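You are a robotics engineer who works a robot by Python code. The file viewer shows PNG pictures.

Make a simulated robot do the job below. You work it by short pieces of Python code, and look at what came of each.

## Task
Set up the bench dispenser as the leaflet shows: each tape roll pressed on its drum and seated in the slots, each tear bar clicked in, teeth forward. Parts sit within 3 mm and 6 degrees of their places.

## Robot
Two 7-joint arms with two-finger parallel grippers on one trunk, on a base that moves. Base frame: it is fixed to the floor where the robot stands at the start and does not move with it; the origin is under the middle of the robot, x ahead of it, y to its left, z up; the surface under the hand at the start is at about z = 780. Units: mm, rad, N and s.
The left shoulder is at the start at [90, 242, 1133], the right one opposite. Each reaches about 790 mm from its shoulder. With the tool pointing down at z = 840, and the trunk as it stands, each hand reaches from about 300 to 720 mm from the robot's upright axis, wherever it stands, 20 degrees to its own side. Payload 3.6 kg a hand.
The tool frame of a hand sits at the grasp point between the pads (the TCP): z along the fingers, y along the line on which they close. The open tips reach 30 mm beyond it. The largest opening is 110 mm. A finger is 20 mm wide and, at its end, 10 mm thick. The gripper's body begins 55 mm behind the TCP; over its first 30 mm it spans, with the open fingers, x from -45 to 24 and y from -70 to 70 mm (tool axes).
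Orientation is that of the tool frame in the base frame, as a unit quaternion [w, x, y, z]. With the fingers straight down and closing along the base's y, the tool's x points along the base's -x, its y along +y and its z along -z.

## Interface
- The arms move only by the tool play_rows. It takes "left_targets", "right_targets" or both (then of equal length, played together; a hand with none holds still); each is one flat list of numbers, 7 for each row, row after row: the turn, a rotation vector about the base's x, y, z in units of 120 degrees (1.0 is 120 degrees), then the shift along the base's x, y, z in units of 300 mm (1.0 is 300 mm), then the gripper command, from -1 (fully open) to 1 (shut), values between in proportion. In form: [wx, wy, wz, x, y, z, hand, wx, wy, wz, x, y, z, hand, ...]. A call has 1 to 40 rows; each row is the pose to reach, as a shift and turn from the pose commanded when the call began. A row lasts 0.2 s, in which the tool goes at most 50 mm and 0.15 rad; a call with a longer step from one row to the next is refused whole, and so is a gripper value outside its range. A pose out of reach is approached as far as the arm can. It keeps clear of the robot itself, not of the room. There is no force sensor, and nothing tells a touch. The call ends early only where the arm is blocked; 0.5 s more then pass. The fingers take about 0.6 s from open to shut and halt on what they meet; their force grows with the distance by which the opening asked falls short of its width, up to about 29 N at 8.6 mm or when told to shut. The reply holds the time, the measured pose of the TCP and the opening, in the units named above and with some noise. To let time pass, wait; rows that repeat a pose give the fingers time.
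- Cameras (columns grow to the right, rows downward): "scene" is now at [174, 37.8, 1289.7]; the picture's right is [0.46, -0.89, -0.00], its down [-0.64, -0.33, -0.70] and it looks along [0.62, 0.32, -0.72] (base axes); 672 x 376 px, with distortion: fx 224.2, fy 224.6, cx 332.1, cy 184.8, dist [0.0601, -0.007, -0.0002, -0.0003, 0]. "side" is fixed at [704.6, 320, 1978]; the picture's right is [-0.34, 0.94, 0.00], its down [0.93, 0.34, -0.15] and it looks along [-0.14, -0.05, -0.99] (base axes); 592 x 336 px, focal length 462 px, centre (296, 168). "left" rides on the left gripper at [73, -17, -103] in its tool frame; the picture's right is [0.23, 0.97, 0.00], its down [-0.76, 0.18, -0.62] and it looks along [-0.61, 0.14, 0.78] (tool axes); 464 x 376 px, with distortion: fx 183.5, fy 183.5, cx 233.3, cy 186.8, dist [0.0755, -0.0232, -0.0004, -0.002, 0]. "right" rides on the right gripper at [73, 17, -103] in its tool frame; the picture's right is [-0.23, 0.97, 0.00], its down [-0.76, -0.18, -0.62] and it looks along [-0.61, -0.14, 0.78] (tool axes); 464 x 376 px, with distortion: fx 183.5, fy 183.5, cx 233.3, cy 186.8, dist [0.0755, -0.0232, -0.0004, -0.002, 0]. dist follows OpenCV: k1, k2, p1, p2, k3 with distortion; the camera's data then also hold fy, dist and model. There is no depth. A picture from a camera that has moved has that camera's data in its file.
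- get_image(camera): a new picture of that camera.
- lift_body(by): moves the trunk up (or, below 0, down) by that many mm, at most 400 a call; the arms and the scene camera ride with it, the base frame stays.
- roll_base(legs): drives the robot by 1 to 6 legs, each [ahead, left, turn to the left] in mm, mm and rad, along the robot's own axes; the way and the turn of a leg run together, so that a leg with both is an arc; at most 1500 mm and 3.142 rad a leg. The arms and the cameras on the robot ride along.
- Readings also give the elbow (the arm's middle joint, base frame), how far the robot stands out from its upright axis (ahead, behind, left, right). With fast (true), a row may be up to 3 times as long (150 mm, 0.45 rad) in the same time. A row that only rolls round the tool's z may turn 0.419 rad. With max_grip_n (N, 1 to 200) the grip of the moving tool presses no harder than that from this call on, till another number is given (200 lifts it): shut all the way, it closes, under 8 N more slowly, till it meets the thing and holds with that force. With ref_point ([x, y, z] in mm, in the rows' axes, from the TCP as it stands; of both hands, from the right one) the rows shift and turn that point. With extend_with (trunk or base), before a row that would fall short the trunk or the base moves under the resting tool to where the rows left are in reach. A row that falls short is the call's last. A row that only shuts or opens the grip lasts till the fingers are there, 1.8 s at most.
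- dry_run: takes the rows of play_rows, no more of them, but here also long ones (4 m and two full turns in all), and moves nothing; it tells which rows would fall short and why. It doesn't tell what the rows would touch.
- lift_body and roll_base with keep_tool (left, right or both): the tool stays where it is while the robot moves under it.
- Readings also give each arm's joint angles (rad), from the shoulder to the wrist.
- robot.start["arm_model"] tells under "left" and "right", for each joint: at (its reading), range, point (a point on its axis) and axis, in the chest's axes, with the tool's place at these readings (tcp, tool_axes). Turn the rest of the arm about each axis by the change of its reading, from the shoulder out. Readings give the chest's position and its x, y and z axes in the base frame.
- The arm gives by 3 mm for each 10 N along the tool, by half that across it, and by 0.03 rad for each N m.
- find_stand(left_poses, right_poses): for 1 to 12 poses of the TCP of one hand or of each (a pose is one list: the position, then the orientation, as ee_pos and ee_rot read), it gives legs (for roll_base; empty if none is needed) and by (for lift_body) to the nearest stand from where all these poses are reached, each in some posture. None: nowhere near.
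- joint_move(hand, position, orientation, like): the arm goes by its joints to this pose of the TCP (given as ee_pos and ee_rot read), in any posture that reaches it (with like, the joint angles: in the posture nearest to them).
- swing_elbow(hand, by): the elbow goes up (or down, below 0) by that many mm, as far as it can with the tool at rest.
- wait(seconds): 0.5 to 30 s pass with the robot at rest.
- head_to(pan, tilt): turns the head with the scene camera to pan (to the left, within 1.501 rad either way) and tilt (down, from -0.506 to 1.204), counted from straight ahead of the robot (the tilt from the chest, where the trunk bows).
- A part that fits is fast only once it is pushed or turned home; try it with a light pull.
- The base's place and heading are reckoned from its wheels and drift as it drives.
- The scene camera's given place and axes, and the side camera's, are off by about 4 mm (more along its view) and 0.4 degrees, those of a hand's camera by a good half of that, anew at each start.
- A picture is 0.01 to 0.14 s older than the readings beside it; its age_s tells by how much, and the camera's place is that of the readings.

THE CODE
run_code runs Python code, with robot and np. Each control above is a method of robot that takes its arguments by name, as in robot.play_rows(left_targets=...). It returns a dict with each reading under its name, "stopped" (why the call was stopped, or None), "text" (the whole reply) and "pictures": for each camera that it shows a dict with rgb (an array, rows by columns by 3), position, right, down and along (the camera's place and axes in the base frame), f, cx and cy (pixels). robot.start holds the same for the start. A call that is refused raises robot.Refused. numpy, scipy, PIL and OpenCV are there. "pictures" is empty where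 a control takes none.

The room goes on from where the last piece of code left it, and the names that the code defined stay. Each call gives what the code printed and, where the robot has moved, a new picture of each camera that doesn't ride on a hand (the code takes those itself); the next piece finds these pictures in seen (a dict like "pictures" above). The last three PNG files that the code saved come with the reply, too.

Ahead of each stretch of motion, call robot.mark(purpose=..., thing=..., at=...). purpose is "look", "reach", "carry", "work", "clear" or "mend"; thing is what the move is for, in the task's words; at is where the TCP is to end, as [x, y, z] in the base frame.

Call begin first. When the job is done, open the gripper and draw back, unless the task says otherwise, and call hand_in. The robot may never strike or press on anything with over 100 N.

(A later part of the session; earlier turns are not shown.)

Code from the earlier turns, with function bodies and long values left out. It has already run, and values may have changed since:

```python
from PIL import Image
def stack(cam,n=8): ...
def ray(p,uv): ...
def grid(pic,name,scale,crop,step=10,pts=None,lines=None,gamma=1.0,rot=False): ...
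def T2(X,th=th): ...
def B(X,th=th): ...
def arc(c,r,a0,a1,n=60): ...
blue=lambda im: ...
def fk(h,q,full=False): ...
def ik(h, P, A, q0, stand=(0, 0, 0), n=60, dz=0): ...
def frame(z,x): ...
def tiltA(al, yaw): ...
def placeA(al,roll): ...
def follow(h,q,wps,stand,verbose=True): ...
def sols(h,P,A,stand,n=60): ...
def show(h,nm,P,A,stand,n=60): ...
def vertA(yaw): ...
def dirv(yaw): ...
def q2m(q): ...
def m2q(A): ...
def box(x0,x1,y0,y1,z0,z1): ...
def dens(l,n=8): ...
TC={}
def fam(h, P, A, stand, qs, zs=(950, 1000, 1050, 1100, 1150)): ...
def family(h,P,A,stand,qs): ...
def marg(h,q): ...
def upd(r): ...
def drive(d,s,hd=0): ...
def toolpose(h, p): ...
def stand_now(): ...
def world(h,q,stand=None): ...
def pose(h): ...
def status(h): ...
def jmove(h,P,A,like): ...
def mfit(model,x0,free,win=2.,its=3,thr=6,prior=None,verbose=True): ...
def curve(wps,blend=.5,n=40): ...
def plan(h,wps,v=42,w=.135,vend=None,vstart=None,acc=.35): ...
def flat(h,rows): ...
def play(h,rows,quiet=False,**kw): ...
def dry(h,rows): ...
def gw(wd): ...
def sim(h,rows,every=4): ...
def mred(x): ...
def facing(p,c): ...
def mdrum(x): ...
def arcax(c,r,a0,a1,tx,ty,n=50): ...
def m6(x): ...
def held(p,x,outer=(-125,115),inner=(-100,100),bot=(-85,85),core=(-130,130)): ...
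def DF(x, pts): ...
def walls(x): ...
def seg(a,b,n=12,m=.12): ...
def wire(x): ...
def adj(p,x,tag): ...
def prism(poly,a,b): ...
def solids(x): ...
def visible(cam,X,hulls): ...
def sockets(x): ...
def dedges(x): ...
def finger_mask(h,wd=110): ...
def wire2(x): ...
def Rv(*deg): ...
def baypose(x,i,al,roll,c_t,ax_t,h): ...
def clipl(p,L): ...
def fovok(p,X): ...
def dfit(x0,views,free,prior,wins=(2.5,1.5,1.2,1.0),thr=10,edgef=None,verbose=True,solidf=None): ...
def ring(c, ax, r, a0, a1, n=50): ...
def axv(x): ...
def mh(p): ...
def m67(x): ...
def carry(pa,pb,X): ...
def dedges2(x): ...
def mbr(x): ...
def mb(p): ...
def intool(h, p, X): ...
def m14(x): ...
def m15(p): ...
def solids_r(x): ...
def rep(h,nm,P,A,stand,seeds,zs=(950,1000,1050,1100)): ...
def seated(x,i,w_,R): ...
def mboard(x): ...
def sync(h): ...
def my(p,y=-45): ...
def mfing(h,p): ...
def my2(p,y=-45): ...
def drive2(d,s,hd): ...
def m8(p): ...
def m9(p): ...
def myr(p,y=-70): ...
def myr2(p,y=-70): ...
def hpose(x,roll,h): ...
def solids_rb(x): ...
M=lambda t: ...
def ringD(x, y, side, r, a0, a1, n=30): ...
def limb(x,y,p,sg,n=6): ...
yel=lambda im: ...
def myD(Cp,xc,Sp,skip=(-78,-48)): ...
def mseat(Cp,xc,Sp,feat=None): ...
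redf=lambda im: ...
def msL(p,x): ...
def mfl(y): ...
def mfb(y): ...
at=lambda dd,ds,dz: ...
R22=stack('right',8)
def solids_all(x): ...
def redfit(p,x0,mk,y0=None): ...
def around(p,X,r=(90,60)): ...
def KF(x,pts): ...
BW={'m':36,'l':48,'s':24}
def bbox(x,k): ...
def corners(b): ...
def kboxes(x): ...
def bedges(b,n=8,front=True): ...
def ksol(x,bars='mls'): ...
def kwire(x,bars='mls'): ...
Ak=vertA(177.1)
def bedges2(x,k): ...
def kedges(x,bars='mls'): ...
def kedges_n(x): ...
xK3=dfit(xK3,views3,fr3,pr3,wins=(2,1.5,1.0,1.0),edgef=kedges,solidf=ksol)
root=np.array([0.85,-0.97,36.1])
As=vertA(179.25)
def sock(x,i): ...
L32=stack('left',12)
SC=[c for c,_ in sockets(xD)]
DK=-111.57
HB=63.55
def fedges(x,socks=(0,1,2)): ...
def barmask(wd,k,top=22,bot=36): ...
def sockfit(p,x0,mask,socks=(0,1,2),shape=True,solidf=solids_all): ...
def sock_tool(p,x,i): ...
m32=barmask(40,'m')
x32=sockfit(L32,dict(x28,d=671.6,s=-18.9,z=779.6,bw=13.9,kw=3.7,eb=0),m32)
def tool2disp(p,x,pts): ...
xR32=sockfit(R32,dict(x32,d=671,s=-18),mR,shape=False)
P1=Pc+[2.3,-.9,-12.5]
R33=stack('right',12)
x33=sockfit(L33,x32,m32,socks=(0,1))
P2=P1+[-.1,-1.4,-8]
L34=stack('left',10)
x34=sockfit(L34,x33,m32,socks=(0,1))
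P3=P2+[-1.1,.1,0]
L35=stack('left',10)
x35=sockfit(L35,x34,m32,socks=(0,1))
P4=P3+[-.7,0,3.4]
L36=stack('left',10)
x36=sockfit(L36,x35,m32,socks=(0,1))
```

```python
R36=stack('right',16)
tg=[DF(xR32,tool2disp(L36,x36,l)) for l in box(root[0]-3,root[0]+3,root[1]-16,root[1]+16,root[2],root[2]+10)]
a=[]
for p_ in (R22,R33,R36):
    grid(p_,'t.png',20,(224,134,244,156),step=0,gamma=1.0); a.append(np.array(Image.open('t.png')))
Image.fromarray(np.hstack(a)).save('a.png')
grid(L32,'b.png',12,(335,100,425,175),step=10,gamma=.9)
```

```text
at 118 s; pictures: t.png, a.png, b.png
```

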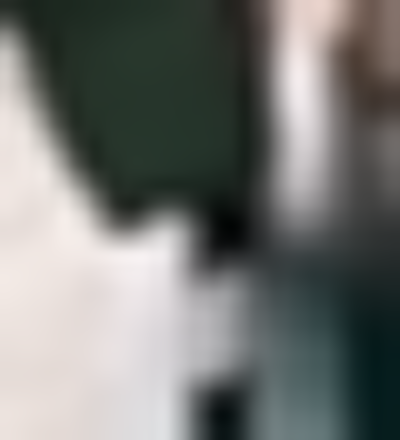

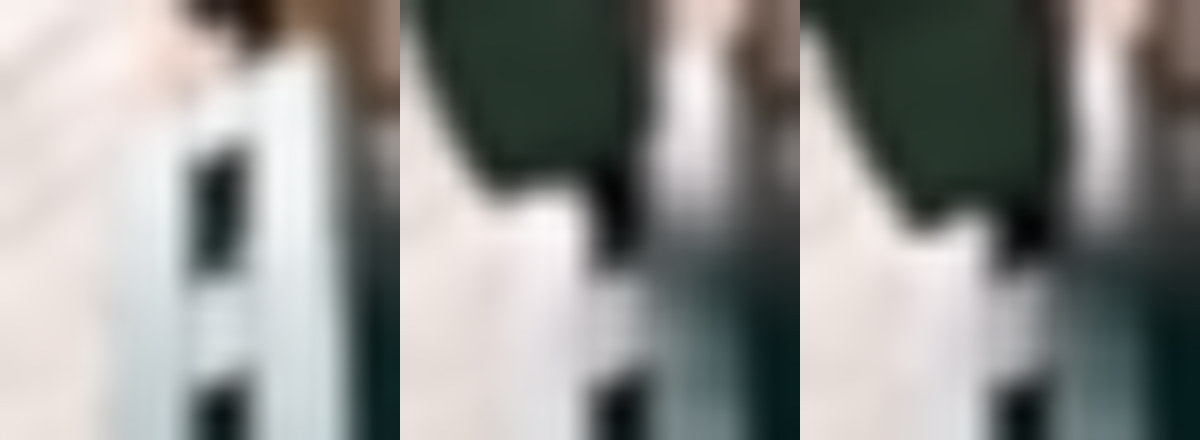

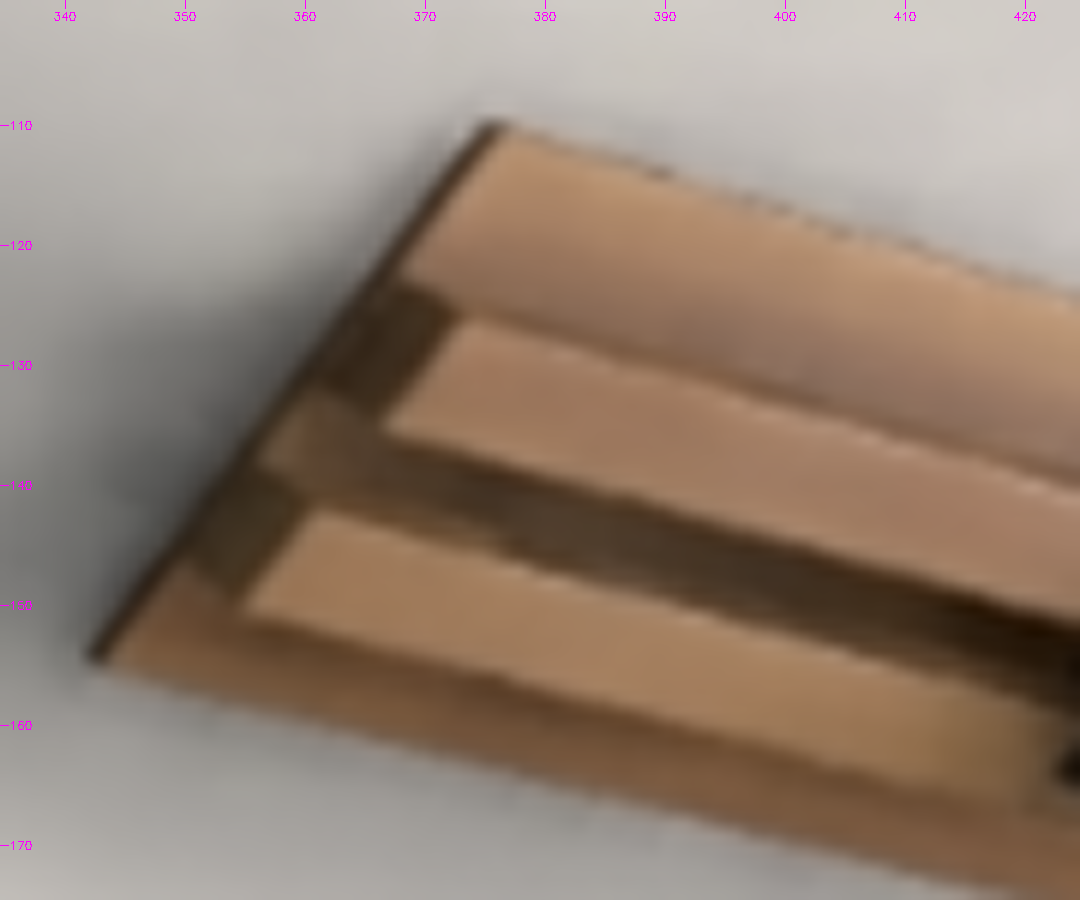

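```python
La=adj(L32,x32,'t')
def mrk(y):
    x=dict(xK3,d=y['d'],s=y['s'],yaw=y['yaw'])
    M=[(La,KF(x,seg((-28,0,y['pz']),(-17,0,y['pz']),8))),(La,KF(x,seg((17,0,y['pz']),(28,0,y['pz']),8))),(La,KF(x,seg((-28,0,0),(28,0,0),20))),
       (La,KF(x,seg((-14,0,y['rz']),(-6,0,y['rz']),8))),(La,KF(x,seg((6,0,y['rz']),(14,0,y['rz']),8)))]
    return M
for pz,rz in((3,13),):
    yy_=mfit(mrk,dict(d=552.5,s=389.5,yaw=-3,pz=pz,rz=rz),['s','pz','rz'],win=1.2,its=3)
grid(La,'b.png',12,(335,100,425,175),step=10,gamma=.9,lines=[m[1] for m in mrk(yy_)])
```

```text
{'s': (390.16, 0.06), 'pz': (3.39, 0.1), 'rz': (13.0, 0.0)} rms 0.08 36
at 118 s; pictures: b.png
```

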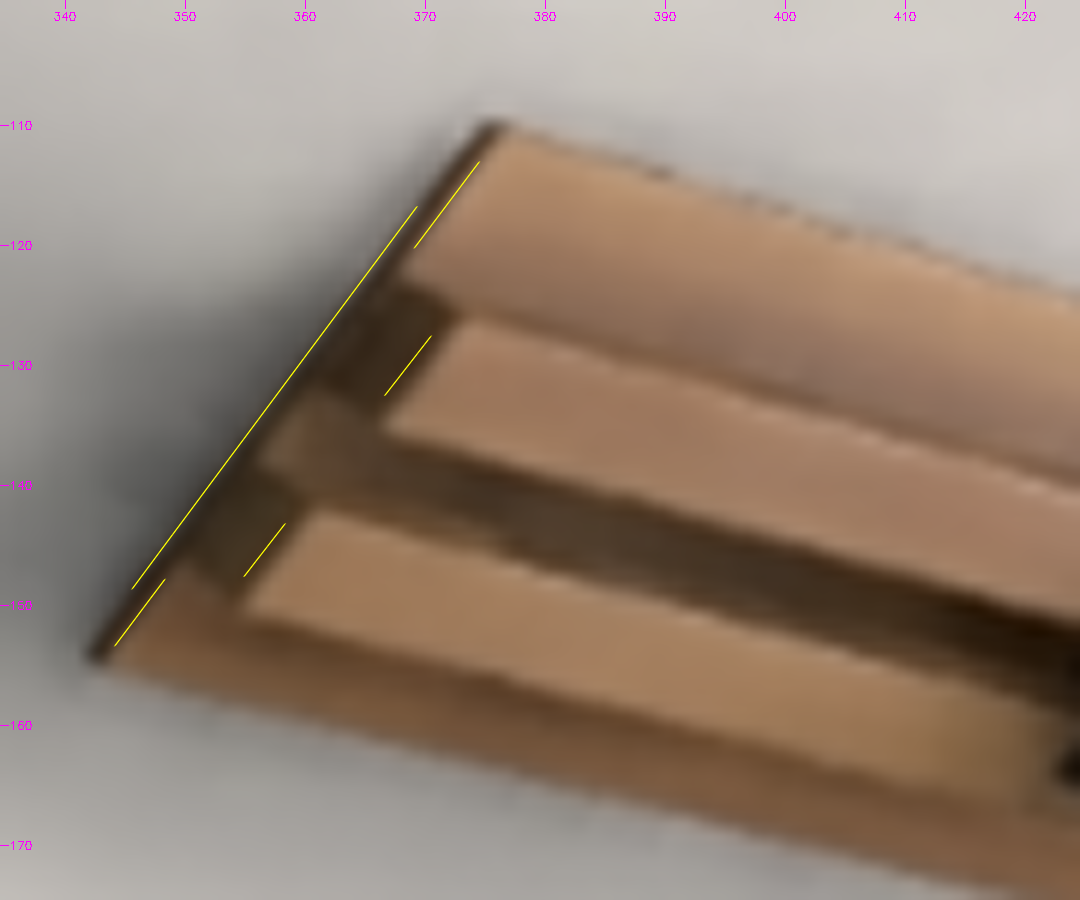

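```python
yy_=mfit(mrk,dict(d=552.5,s=390.2,yaw=-3,pz=3.3,rz=16),['s','pz','rz'],win=1.5,its=3)
grid(La,'b.png',12,(335,100,425,175),step=10,gamma=.9,lines=[m[1] for m in mrk(yy_)])
print(T2(La['position']))
```

```text
{'s': (390.14, 0.05), 'pz': (3.41, 0.09), 'rz': (15.28, 0.08)} rms 0.07 52
[ 486.58  116.42 1007.6 ]
at 118 s; pictures: b.png
```

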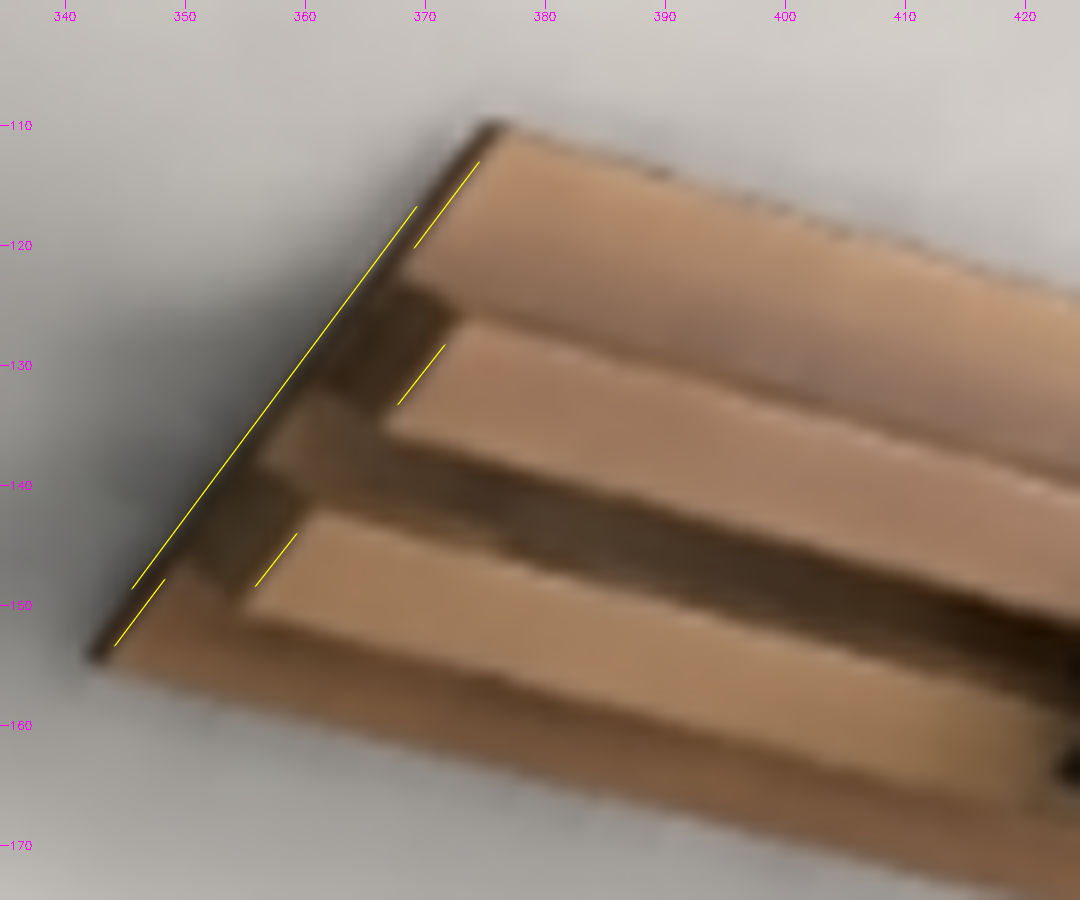

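```python
P5=P4+[.5,.1,2.6]
play('left',[(P5,As,1)])
def meas(i,x0,mask,socks,rt=None,solidf=solids_all):
    p=stack('left',10); x=sockfit(p,x0,mask,socks=socks,solidf=solidf); sock_tool(p,x,i)
    o=(tool2disp(p,x,[root if rt is None else rt])-[DK,SC[i],HB])[0]; print('tongue root in dispenser',o); return p,x,o
L37,x37,o=meas(2,x36,m32,(0,1))
```

```text
t=119.0 left P=[563.76 128.55 891.  ] w=38.8 q=[ 1.48  0.63 -1.48  2.34  2.05 -2.07  2.4 ] elbow=[ 571.  417. 1054.] chest z 1135.7
   err pos [ 1.23 -0.62  2.25] rot(deg) [ 0.23 -0.04  0.06]
{'d': 674.02, 's': -20.41, 'z': 778.14, 'yaw': -0.68, 't3': -0.02, 't4': -0.16, 'bw': 13.79, 'kw': 3.6, 'sl': -2.95, 'eb': 0.04} rms 0.23 [166]
socket in tool [-0.04  0.2  47.03] long axis [  0.15 100.     0.34] down [  0.19  -0.36 100.  ]
tongue root in dispenser [-0.9  -1.23 10.89]
at 119 s; pictures: scene, side
```

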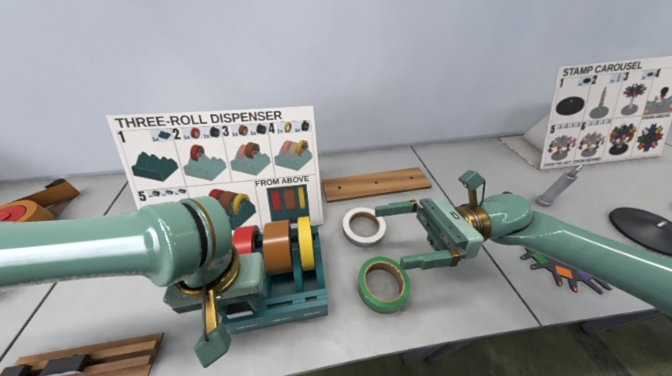

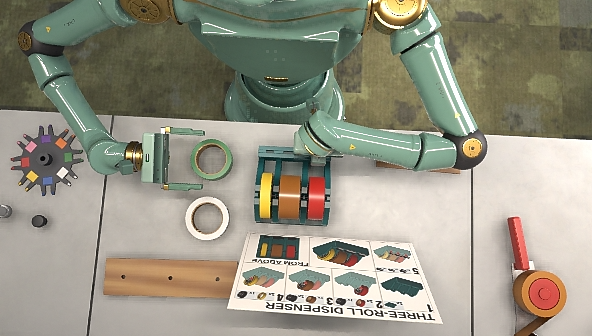

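```python
P6=P5+[.7,1.0,0]
play('left',[(P6,As,1)])
L38,x38,o=meas(2,x37,m32,(0,1))
```

```text
t=119.5 left P=[563.88 129.25 890.1 ] w=38.8 q=[ 1.48  0.64 -1.47  2.34  2.05 -2.07  2.39] elbow=[ 573.  419. 1056.] chest z 1135.8
   err pos [ 0.64 -0.92  1.35] rot(deg) [ 0.23 -0.04  0.06]
{'d': 673.98, 's': -18.99, 'z': 778.66, 'yaw': -0.63, 't3': 0.01, 't4': -0.16, 'bw': 13.82, 'kw': 3.6, 'sl': -2.93, 'eb': 0.03} rms 0.23 [167]
socket in tool [ 0.67 -1.15 47.33] long axis [  0.21 100.     0.14] down [  0.14  -0.16 100.  ]
tongue root in dispenser [-0.2   0.14 11.22]
at 120 s; pictures: scene, side
```

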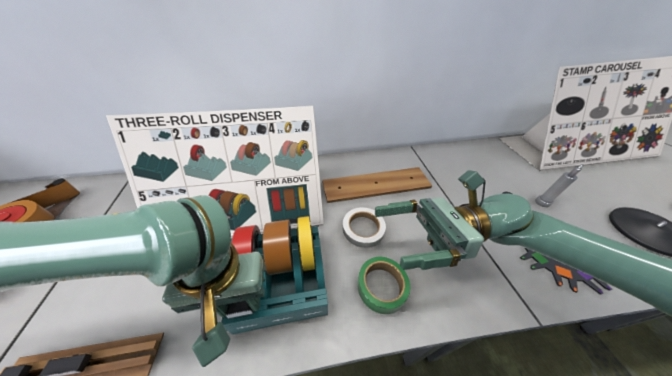

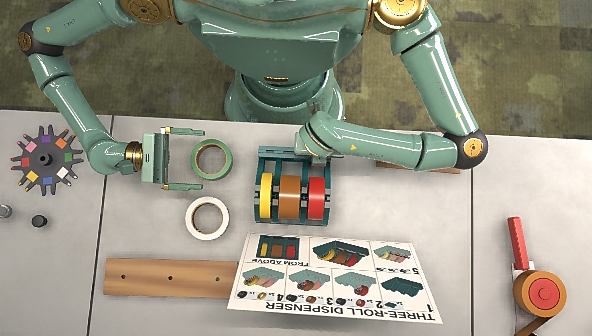

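```python
P7=P6+[0,0,-5]
robot.mark(purpose='carry',thing='medium tear bar',at=B(P7).tolist())
play('left',[(P6+[0,0,-2],As,1),(P7,As,1)])
L39,x39,o=meas(2,x38,m32,(0,1))
```

```text
t=120.1 left P=[565.05 131.29 888.8 ] w=38.8 q=[ 1.47  0.64 -1.47  2.34  2.04 -2.07  2.39] elbow=[ 572.  417. 1054.] chest z 1135.9
   err pos [1.82 1.12 5.05] rot(deg) [ 0.08 -0.24  0.17]
{'d': 673.6, 's': -18.65, 'z': 777.37, 'yaw': -0.77, 't3': -0.08, 't4': -0.11, 'bw': 13.8, 'kw': 3.6, 'sl': -2.94, 'eb': 0.01} rms 0.24 [168]
socket in tool [ 1.06 -1.32 46.25] long axis [ 0.24 99.99 -0.06] down [  0.52   0.03 100.  ]
tongue root in dispenser [ 0.16  0.32 10.15]
at 120 s; pictures: scene, side
```

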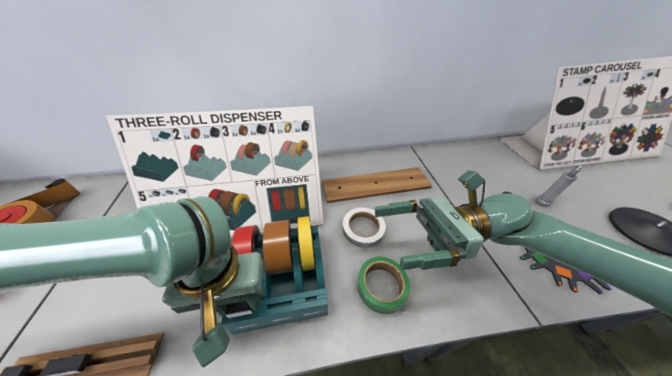

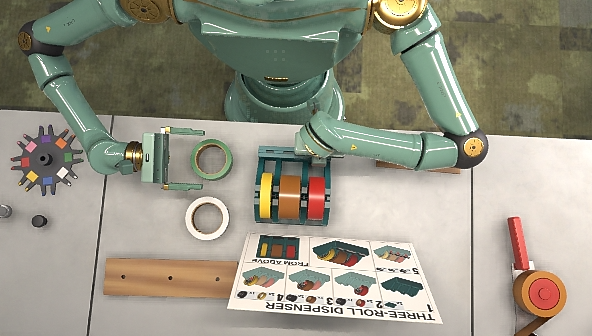

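```python
P8=P7+[-.2,-.2,-3.8]
robot.mark(purpose='work',thing='medium tear bar',at=B(P8).tolist())
play('left',[(P7+[-.1,-.1,-2],As,1),(P8,As,1)])
L40,x40,o=meas(2,x39,m32,(0,1))
grid(L40,'b.png',8,(165,105,305,215),step=10,gamma=.8)
```

```text
t=120.9 left P=[564.27 130.17 882.3 ] w=38.8 q=[ 1.45  0.64 -1.48  2.33  2.02 -2.06  2.38] elbow=[ 570.  420. 1052.] chest z 1135.7
   err pos [1.24 0.2  2.35] rot(deg) [0.05 0.34 0.06]
{'d': 674.36, 's': -19.3, 'z': 778.76, 'yaw': -0.73, 't3': 0.11, 't4': -0.04, 'bw': 13.83, 'kw': 3.59, 'sl': -9.95, 'eb': 0.09} rms 0.21 [143]
socket in tool [-0.3  -1.57 39.07] long axis [  0.1  100.     0.42] down [ -0.41  -0.42 100.  ]
tongue root in dispenser [-1.12  0.58  2.97]
at 121 s; pictures: scene, side, b.png
```

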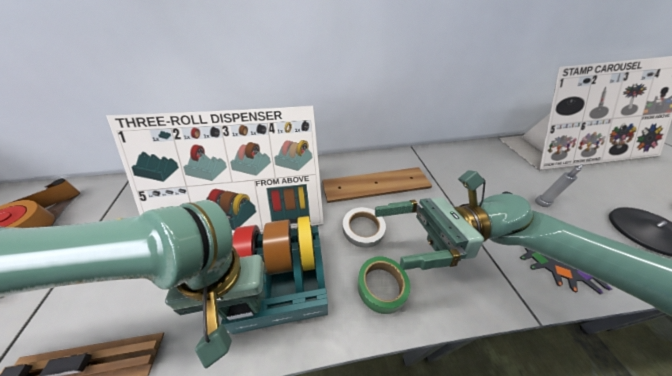

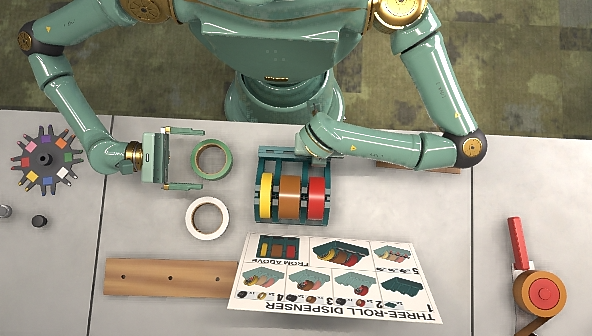

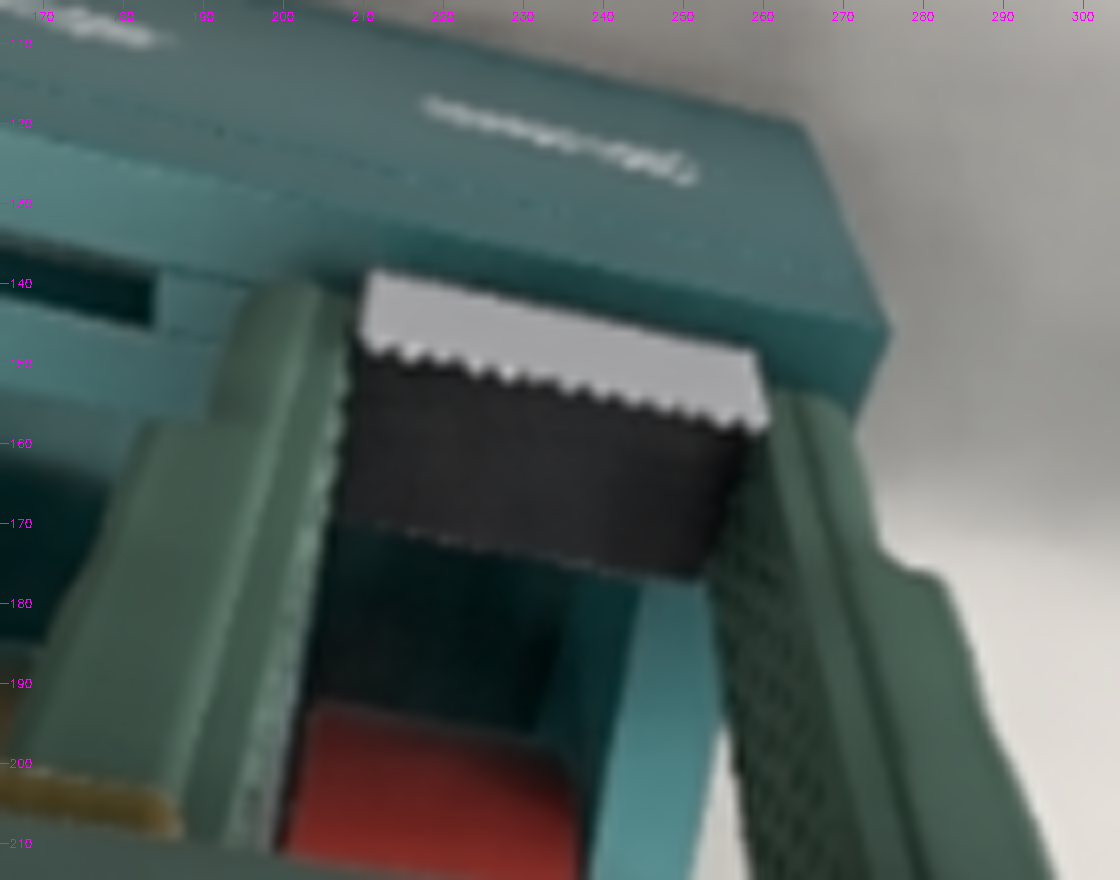

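```python
x40=sockfit(L40,dict(x40,sl=-2.94,eb=0),m32,socks=(0,1)); print(tool2disp(L40,x40,[root])-[DK,SC[2],HB])
P9=P8+[0,0,-7.5]
robot.mark(purpose='work',thing='medium tear bar',at=B(P9).tolist())
play('left',[(P8+[0,0,-3],As,1),(P8+[0,0,-5.5],As,1),(P9,As,1)])
L41,x41,o=meas(2,x40,m32,(0,1))
grid(L41,'b.png',8,(165,105,305,215),step=10,gamma=.8)
```

```text
{'d': 674.45, 's': -19.79, 'z': 779.2, 'yaw': -0.62, 't3': -0.04, 't4': -0.18, 'bw': 13.83, 'kw': 3.59, 'sl': -3.07, 'eb': -0.03} rms 0.23 [152]
[[-0.9   0.84  2.58]]
t=121.6 left P=[562.2  128.94 879.3 ] w=38.8 q=[ 1.44  0.64 -1.48  2.33  2.   -2.06  2.38] elbow=[ 571.  418. 1048.] chest z 1135.5
   err pos [-0.83 -1.03  6.85] rot(deg) [0.   0.   0.06]
{'d': 673.77, 's': -17.71, 'z': 778.14, 'yaw': -0.74, 't3': 0.13, 't4': 0.03, 'bw': 13.84, 'kw': 3.56, 'sl': -29.99, 'eb': 0.21} rms 0.23 [139]
socket in tool [-1.05 -1.01 36.97] long axis [ -0.05 100.     0.37] down [ -0.01  -0.39 100.  ]
tongue root in dispenser [-1.88  0.01  0.86]
at 122 s; pictures: scene, side, b.png
```

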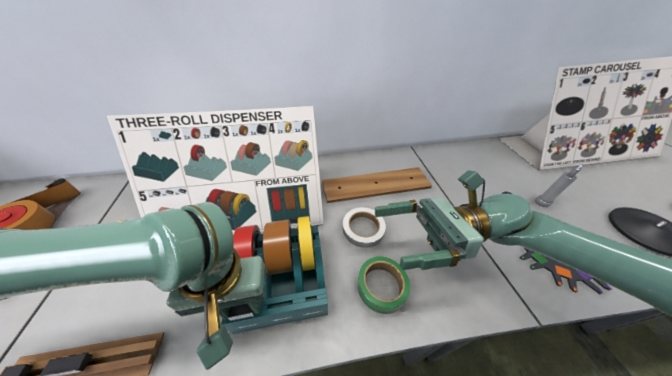

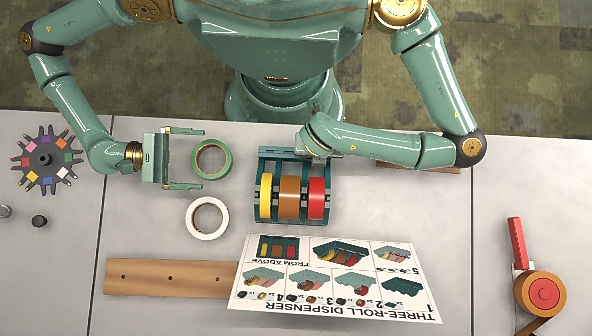

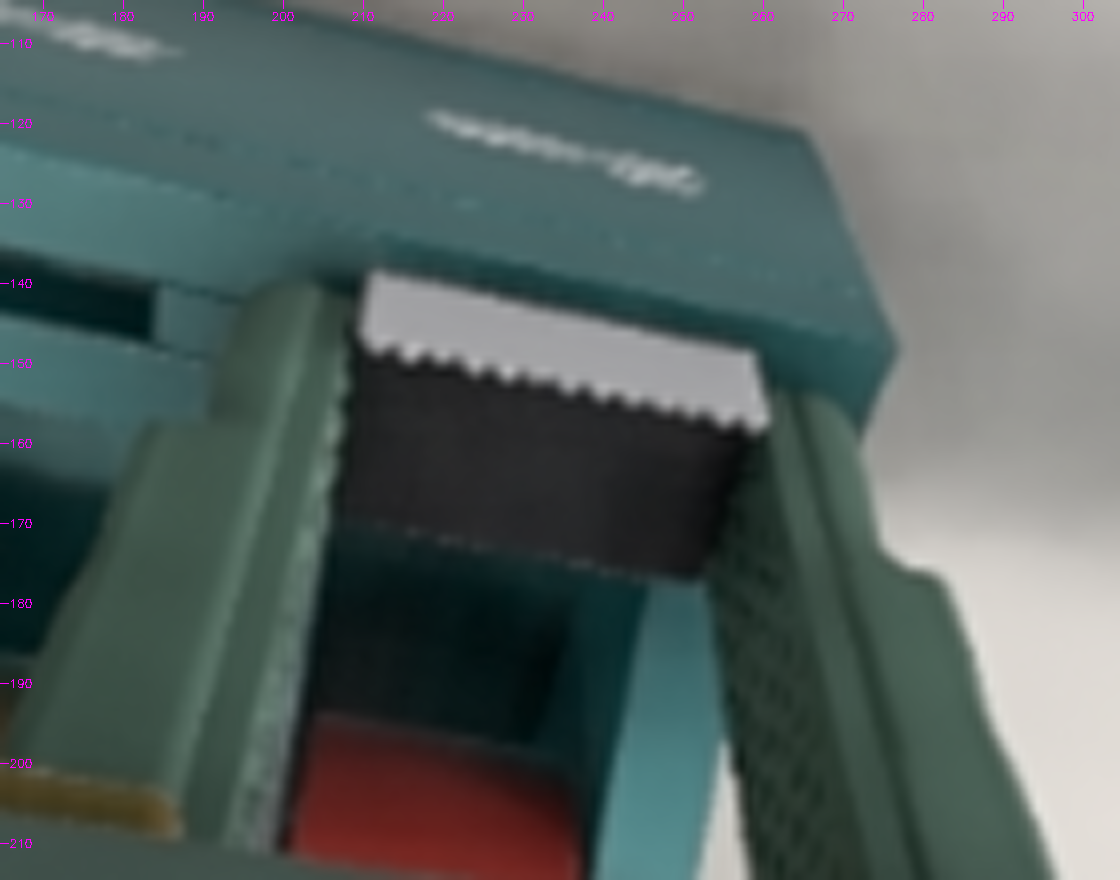

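```python
SH=dict(bw=13.8,kw=3.6,sl=-2.94,eb=0.02)
def sockfit(p,x0,mask,socks=(0,1,2),shape=False,solidf=solids_all):
    x=dict(x0); x.update(SH); [x.update({'t'+str(i):0}) for i in range(6)]
    fr=['d','s','z','yaw','t3','t4']
    return dfit(x,[(p,'t',mask,1)],fr,{'t3':(0,.25),'t4':(0,.25)},wins=(4,3,2,1.2,1.,1.),thr=8,edgef=lambda y:fedges(y,socks),solidf=solidf)
for p_,x_ in((L34,x34),(L39,x39),(L40,x40),(L41,x41)):
    xx=sockfit(p_,x_,m32,socks=(0,1)); print(tool2disp(p_,xx,[root])-[DK,SC[2],HB])
x41=xx
grid(adj(L41,x41,'t'),'b.png',5,(15,60,285,200),step=20,gamma=.8,lines=fedges(x41))
```

```text
{'d': 673.66, 's': -19.7, 'z': 779.59, 'yaw': -0.72, 't3': -0.04, 't4': -0.11} rms 0.25 [166]
[[ 0.94 -0.19 10.1 ]]
{'d': 673.57, 's': -18.6, 'z': 777.31, 'yaw': -0.78, 't3': -0.07, 't4': -0.09} rms 0.24 [168]
[[ 0.14  0.3  10.2 ]]
{'d': 674.31, 's': -19.71, 'z': 779.1, 'yaw': -0.65, 't3': -0.03, 't4': -0.11} rms 0.24 [152]
[[-0.93  0.78  2.61]]
{'d': 673.68, 's': -18.15, 'z': 778.65, 'yaw': -0.59, 't3': -0.03, 't4': -0.07} rms 0.25 [150]
[[-1.53  0.3   0.36]]
at 122 s; pictures: b.png
```

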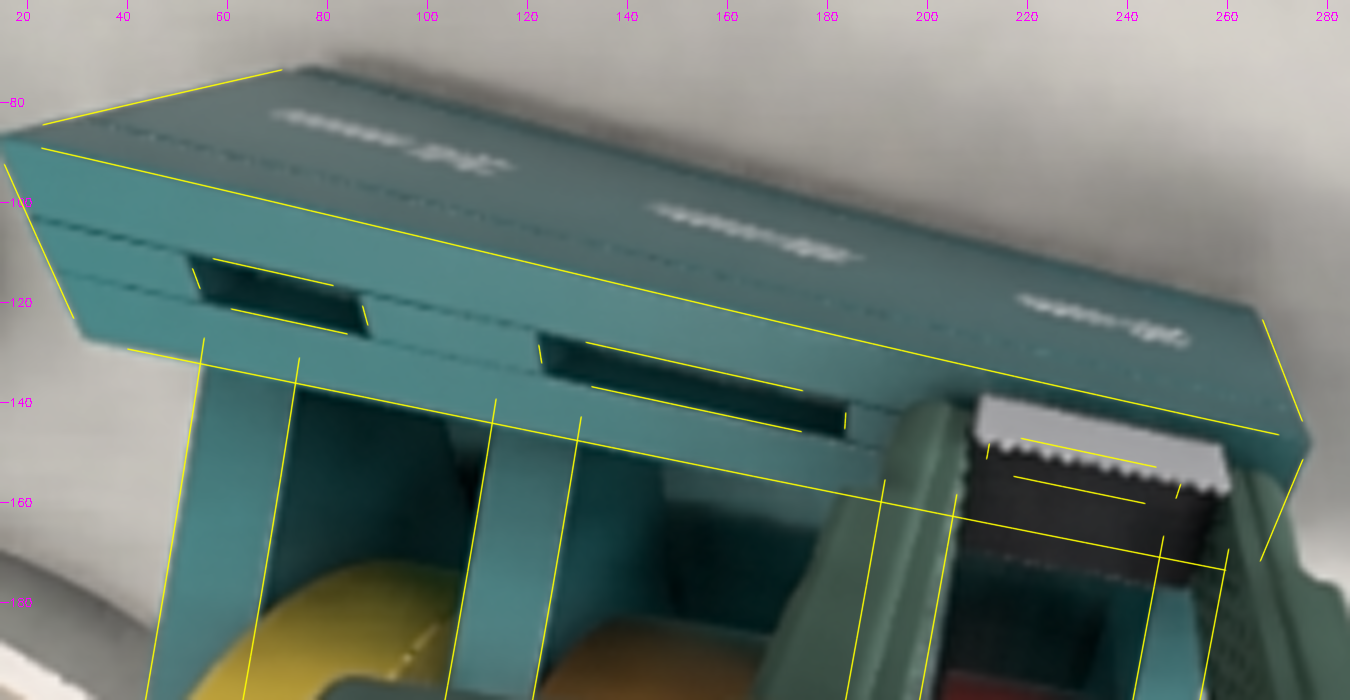

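```python
P10=P9+[-.3,0,-2.5]
play('left',[(P10,As,1)])
L42,x42,o=meas(2,x41,m32,(0,1))
```

```text
t=122.0 left P=[562.08 128.88 879.3 ] w=38.8 q=[ 1.44  0.64 -1.48  2.33  2.   -2.06  2.38] elbow=[ 571.  418. 1048.] chest z 1135.5
   err pos [-0.65 -1.09  9.35] rot(deg) [ 0.09 -0.13  0.06]
{'d': 673.67, 's': -18.09, 'z': 778.62, 'yaw': -0.58, 't3': -0.03, 't4': -0.07} rms 0.25 [150]
socket in tool [-0.7  -1.29 36.51] long axis [  0.22 100.     0.09] down [  0.21  -0.12 100.  ]
tongue root in dispenser [-1.54  0.29  0.4 ]
at 122 s; pictures: scene, side
```

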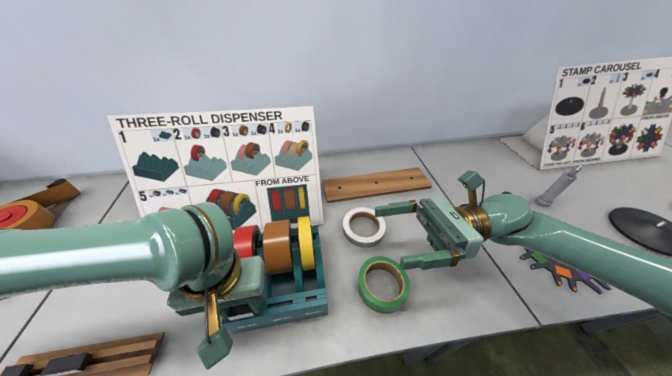

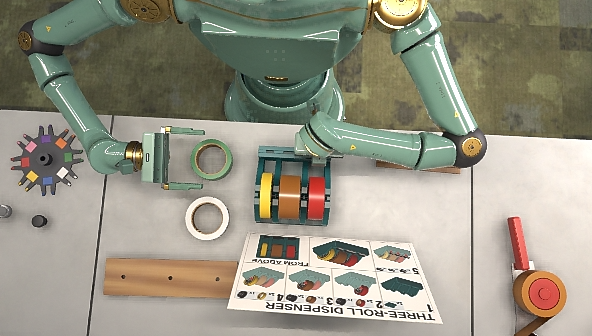

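```python
P11=np.array([562.0,130.2,880.3])
robot.mark(purpose='work',thing='medium tear bar',at=B(P11).tolist())
play('left',[((P10+P11)/2+[0,0,1.5],As,1),(P11,As,1)])
L43,x43,o=meas(2,x42,m32,(0,1))
grid(L43,'b.png',8,(165,105,305,215),step=10,gamma=.8)
```

```text
t=122.7 left P=[562.2  128.94 879.3 ] w=38.8 q=[ 1.45  0.64 -1.49  2.34  2.   -2.06  2.38] elbow=[ 573.  419. 1049.] chest z 1134.6
   err pos [ 0.2  -1.26 -1.  ] rot(deg) [ 0.11 -0.02  0.06]
{'d': 673.69, 's': -18.15, 'z': 778.64, 'yaw': -0.59, 't3': -0.05, 't4': -0.07} rms 0.25 [150]
socket in tool [-0.7 -1.3 36.5] long axis [  0.21 100.     0.12] down [  0.09  -0.15 100.  ]
tongue root in dispenser [-1.53  0.3   0.41]
at 123 s; pictures: scene, side, b.png
```

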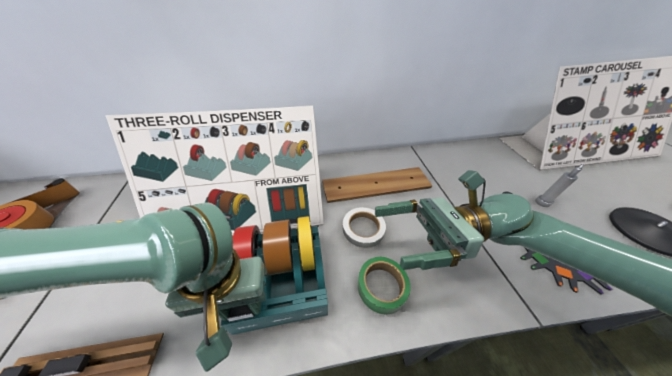

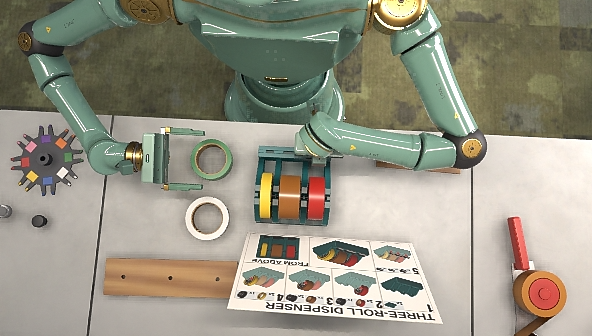

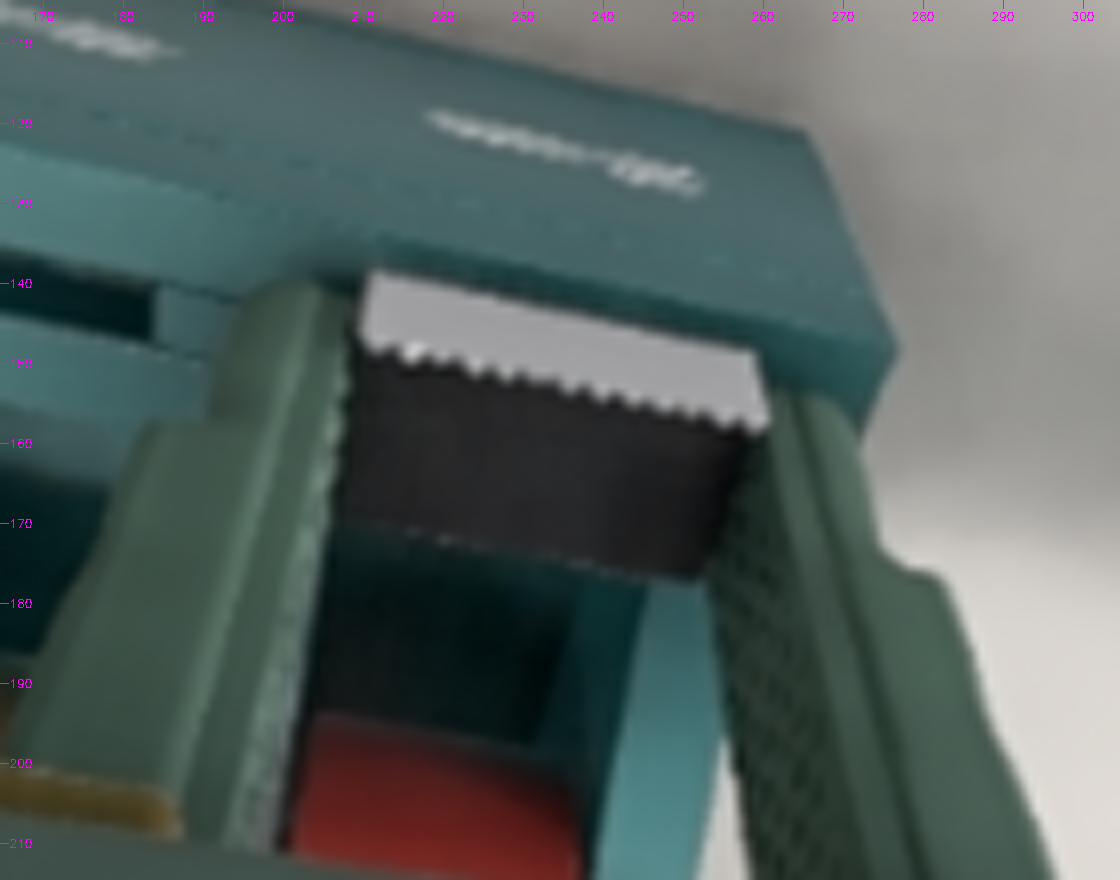

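```python
Pgl=np.array([554.2,408.8,826.9])
robot.mark(purpose='clear',thing='medium tear bar',at=B(P11+[0,0,20]).tolist())
play('left',[(P11,As,gw(49))],quiet=True)
rows=plan('left',[(P11+[0,0,32],As,gw(52),14),(np.array([574,250,912.]),vertA(178.2),gw(66),60),(Pgl+[2,-8,50],Ak,gw(70),30),(Pgl+[0,0,14],Ak,gw(68),4),(Pgl,Ak,gw(64))],vend=(10,10),vstart=(14,10))
for r_ in rows: print(r_[0].round(1),round((1-r_[2])*55))
sim('left',rows,3); dry('left',rows)
L44=stack('left',6); grid(L44,'b.png',8,(165,105,305,215),step=10,gamma=.8)
```

```text
[562.  130.2 892.4] 50
[562.7 136.8 910.9] 53
[566.  170.3 912.2] 57
[569.6 209.  911.8] 61
[570.8 247.8 908.9] 65
[569.3 286.3 903.1] 67
[565.3 324.1 894.8] 68
[560.8 361.8 886. ] 69
[556.6 396.2 872.8] 70
[554.7 406.9 849.4] 68
[554.2 408.8 835.6] 66
[554.2 408.8 826.9] 64
2 [566. 170. 912.] 0.0 [ 1.51  0.79 -1.43  2.41  2.12 -2.07  2.3 ] [ 553.  458. 1076.]
5 [569. 286. 903.] 0.0 [ 1.33  1.24 -1.27  2.45  2.04 -1.96  1.82] [ 442.  546. 1088.]
8 [557. 396. 873.] 0.0 [ 1.15  1.61 -1.25  2.35  1.86 -1.61  1.22] [ 341.  576. 1133.]
11 [554. 409. 827.] 0.0 [ 1.08  1.6  -1.34  2.28  1.68 -1.44  1.14] [ 344.  575. 1125.]
12 rows: every row is in reach
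at 123 s; pictures: scene, side, b.png
```

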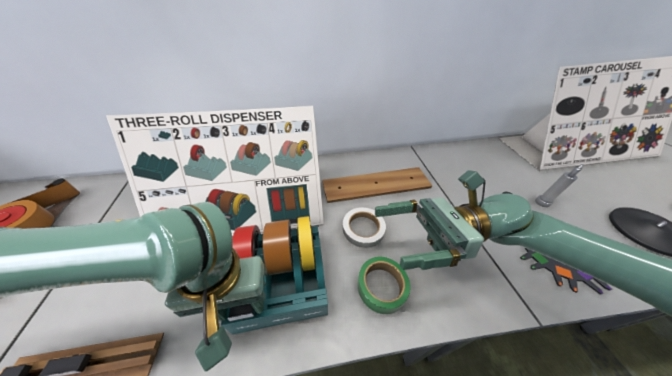

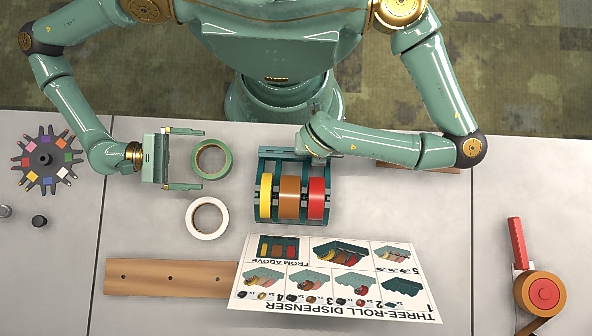

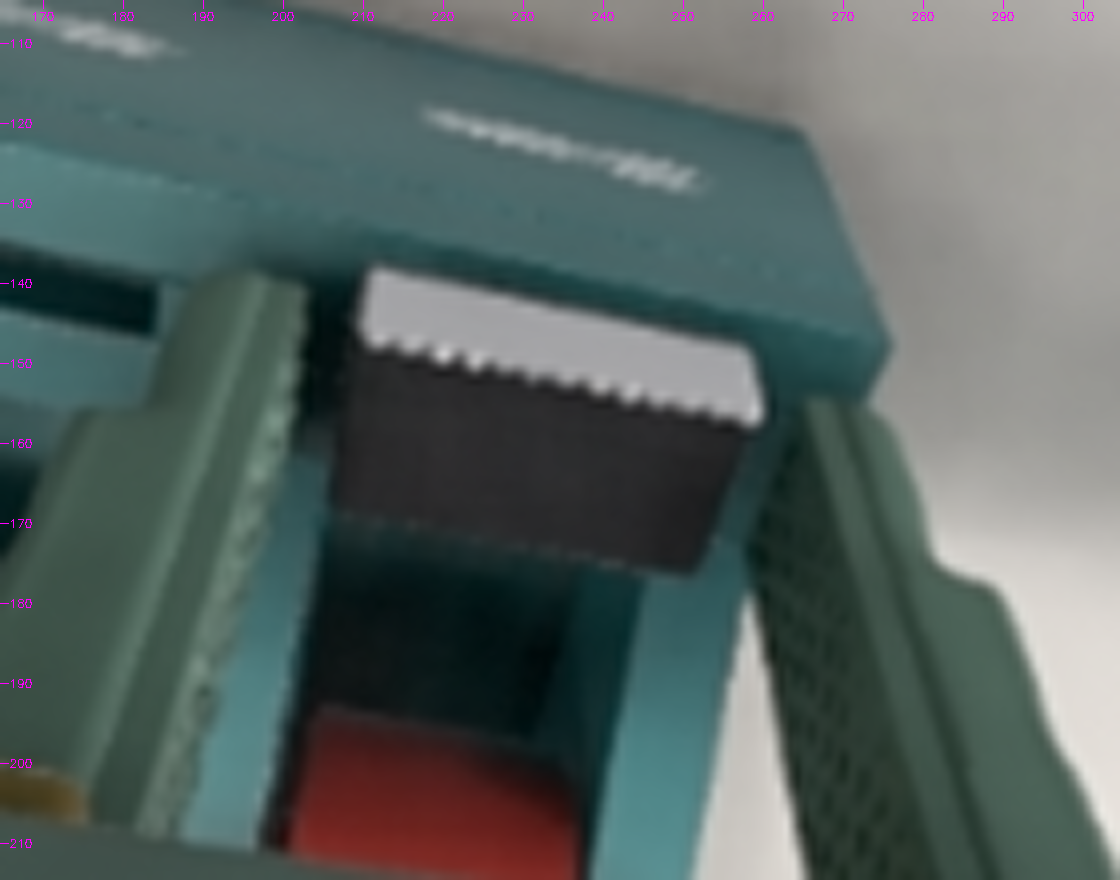

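```python
robot.mark(purpose='reach',thing='long tear bar',at=B(Pgl).tolist())
play('left',rows)
L45=stack('left',10); C45=stack('scene',8)
def rackfit(p,x0,mask,bars):
    x=dict(x0); [x.update({'t'+str(i):0}) for i in range(6)]
    return dfit(x,[(p,'t',mask,1)],['d','s','z','yaw','t3','t4'],{'t3':(0,.25),'t4':(0,.25)},wins=(4,3,2,1.2,1.,1.),thr=8,edgef=lambda y:kedges(y,bars),solidf=lambda y:ksol(y,bars))
def rack_tool(p,x,k):
    pa=adj(p,x,'t'); o=[intool('left',pa,T2(KF(x,[(0,x['s'+k],z_)])[0])) for z_ in(x['zt'],x['rz'])]; print('top',o[0],'root',o[1]); return o
xk45=rackfit(L45,xK3,finger_mask('left',64),'ls'); rack_tool(L45,xk45,'l')
grid(adj(L45,xk45,'t'),'a.png',5,(105,85,365,235),step=10,gamma=.8,lines=kwire(xk45,'ls'))
grid(C45,'b.png',8,(205,270,335,345),step=10,gamma=.8)
```

```text
t=126.4 left P=[554.18 408.24 828.2 ] w=63.3 q=[ 1.1   1.6  -1.34  2.29  1.71 -1.46  1.15] elbow=[ 339.  575. 1123.] chest z 1131.9
   err pos [-0.02 -0.56  1.3 ] rot(deg) [ 0.11 -0.02  0.36]
{'d': 553.15, 's': 389.01, 'z': 780.15, 'yaw': -2.94, 't3': 0.04, 't4': -0.01} rms 0.35 [234]
top [ 0.01  0.36 20.38] root [ 0.04  0.3  34.3 ]
at 126 s; pictures: scene, side, a.png, b.png
```

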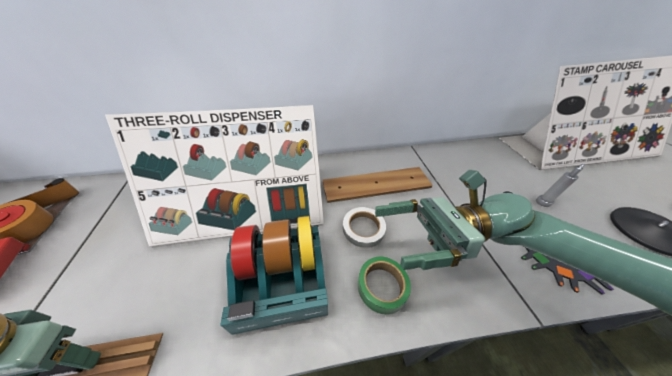

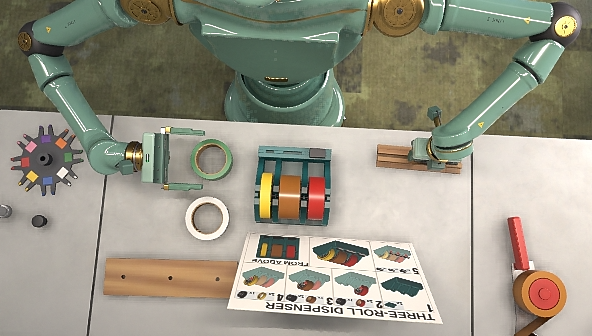

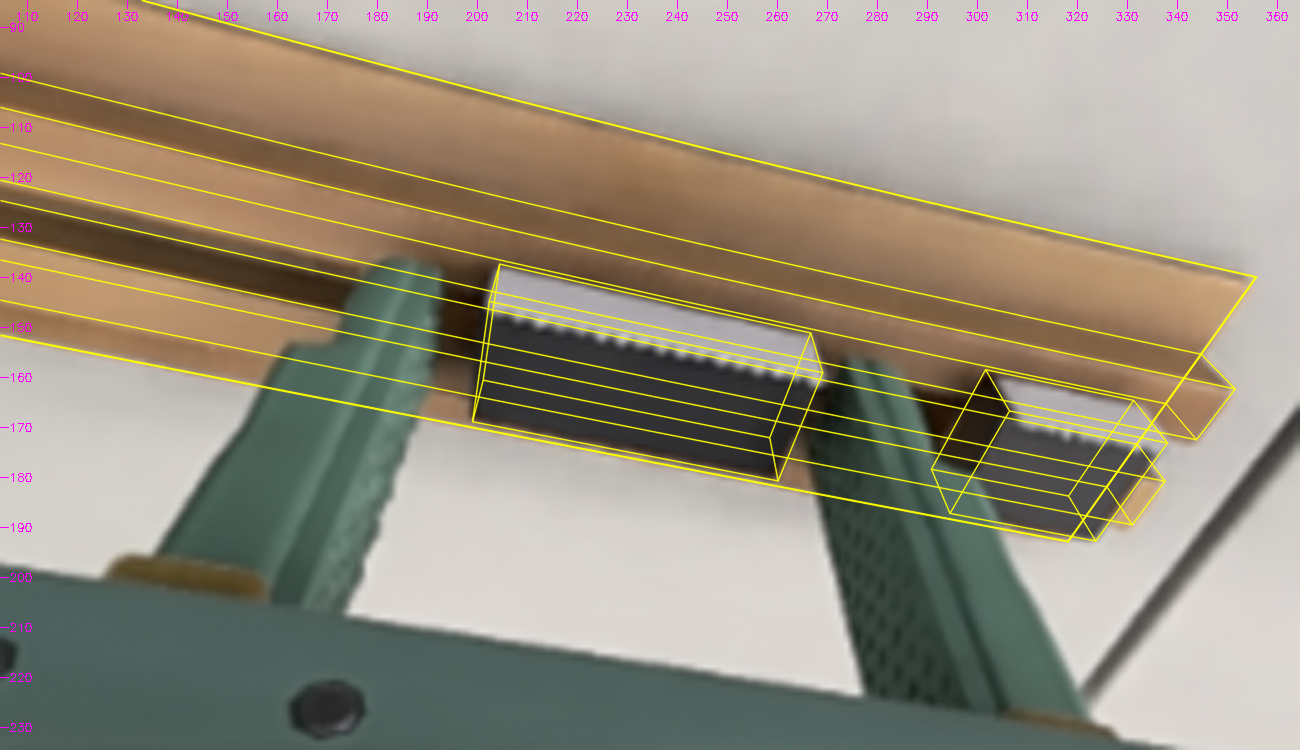

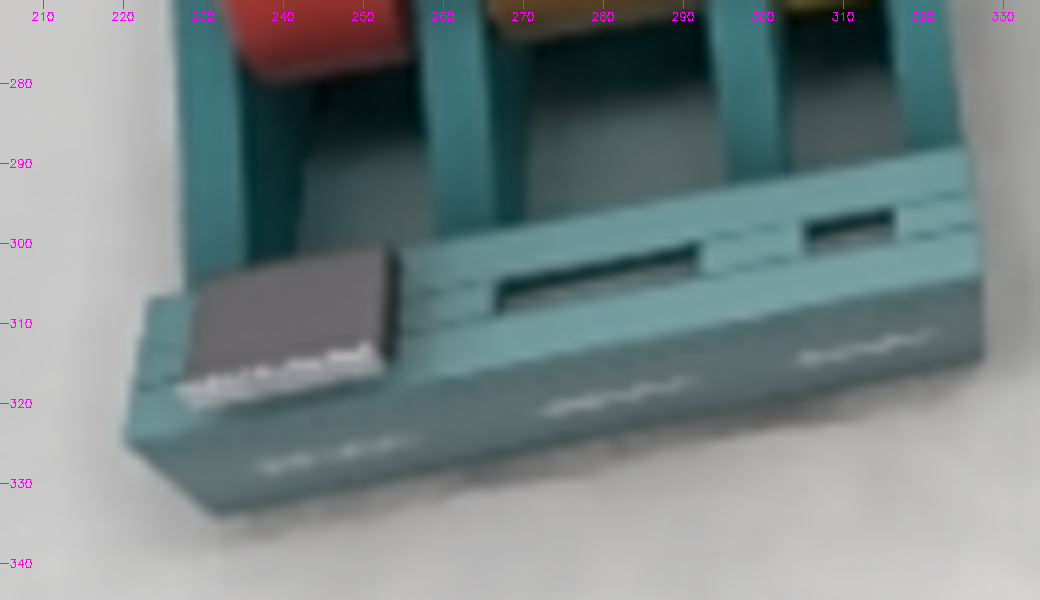

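```python
play('left',[(Pgl,Ak,1)])
L46=stack('left',10)
xk46=rackfit(L46,xk45,finger_mask('left',52),'s'); o46=rack_tool(L46,xk46,'l')
def tool_on_x(uv,x_):
    t=TC['left']; r=ray(t,uv)[0]; return t['position']+r*(x_-t['position'][0])/r[0]
for uv in [(172.5,153.3),(162.5,153.3),(183,136.5),(192.8,139)]: print(uv,tool_on_x(uv,10).round(1),tool_on_x(uv,8).round(1))
def barfit(p,k,y0=None,verbose=True):
    t=dict(TC['left']); t['rgb']=p['rgb']; hl=(BW[k]+3)/2
    def m(y):
        return [(t,seg((y['xb'],y['y']-hl,y['z']+10),(y['xb']+y['yw']*hl*2,y['y']+hl,y['z']+10),20)),(t,seg((y['xr'],y['y']-hl,y['z']),(y['xr']+y['yw']*hl*2,y['y']+hl,y['z']),20))]
    return m
grid(L46,'a.png',8,(165,105,305,215),step=10,gamma=.8)
```

```text
t=127.4 left P=[554.34 408.4  828.4 ] w=51.0 q=[ 1.1   1.6  -1.34  2.29  1.71 -1.46  1.15] elbow=[ 339.  575. 1123.] chest z 1131.9
   err pos [ 0.14 -0.4   1.5 ] rot(deg) [ 0.11 -0.02  0.36]
{'d': 553.04, 's': 388.91, 'z': 780.22, 'yaw': -2.95, 't3': 0.01, 't4': 0.01} rms 0.34 [226]
top [ 0.13  0.17 20.54] root [ 0.15  0.12 34.46]
(172.5, 153.3) [ 10.  -41.1   0.6] [  8.  -41.9   3.9]
(162.5, 153.3) [ 10.  -46.4  -1.7] [  8.  -47.3   1.5]
(183, 136.5) [ 10.  -40.1  26.7] [  8.  -40.8  30.8]
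(192.8, 139) [ 10.  -32.9  26.2] [  8.  -33.5  30.3]
at 127 s; pictures: scene, side, a.png
```

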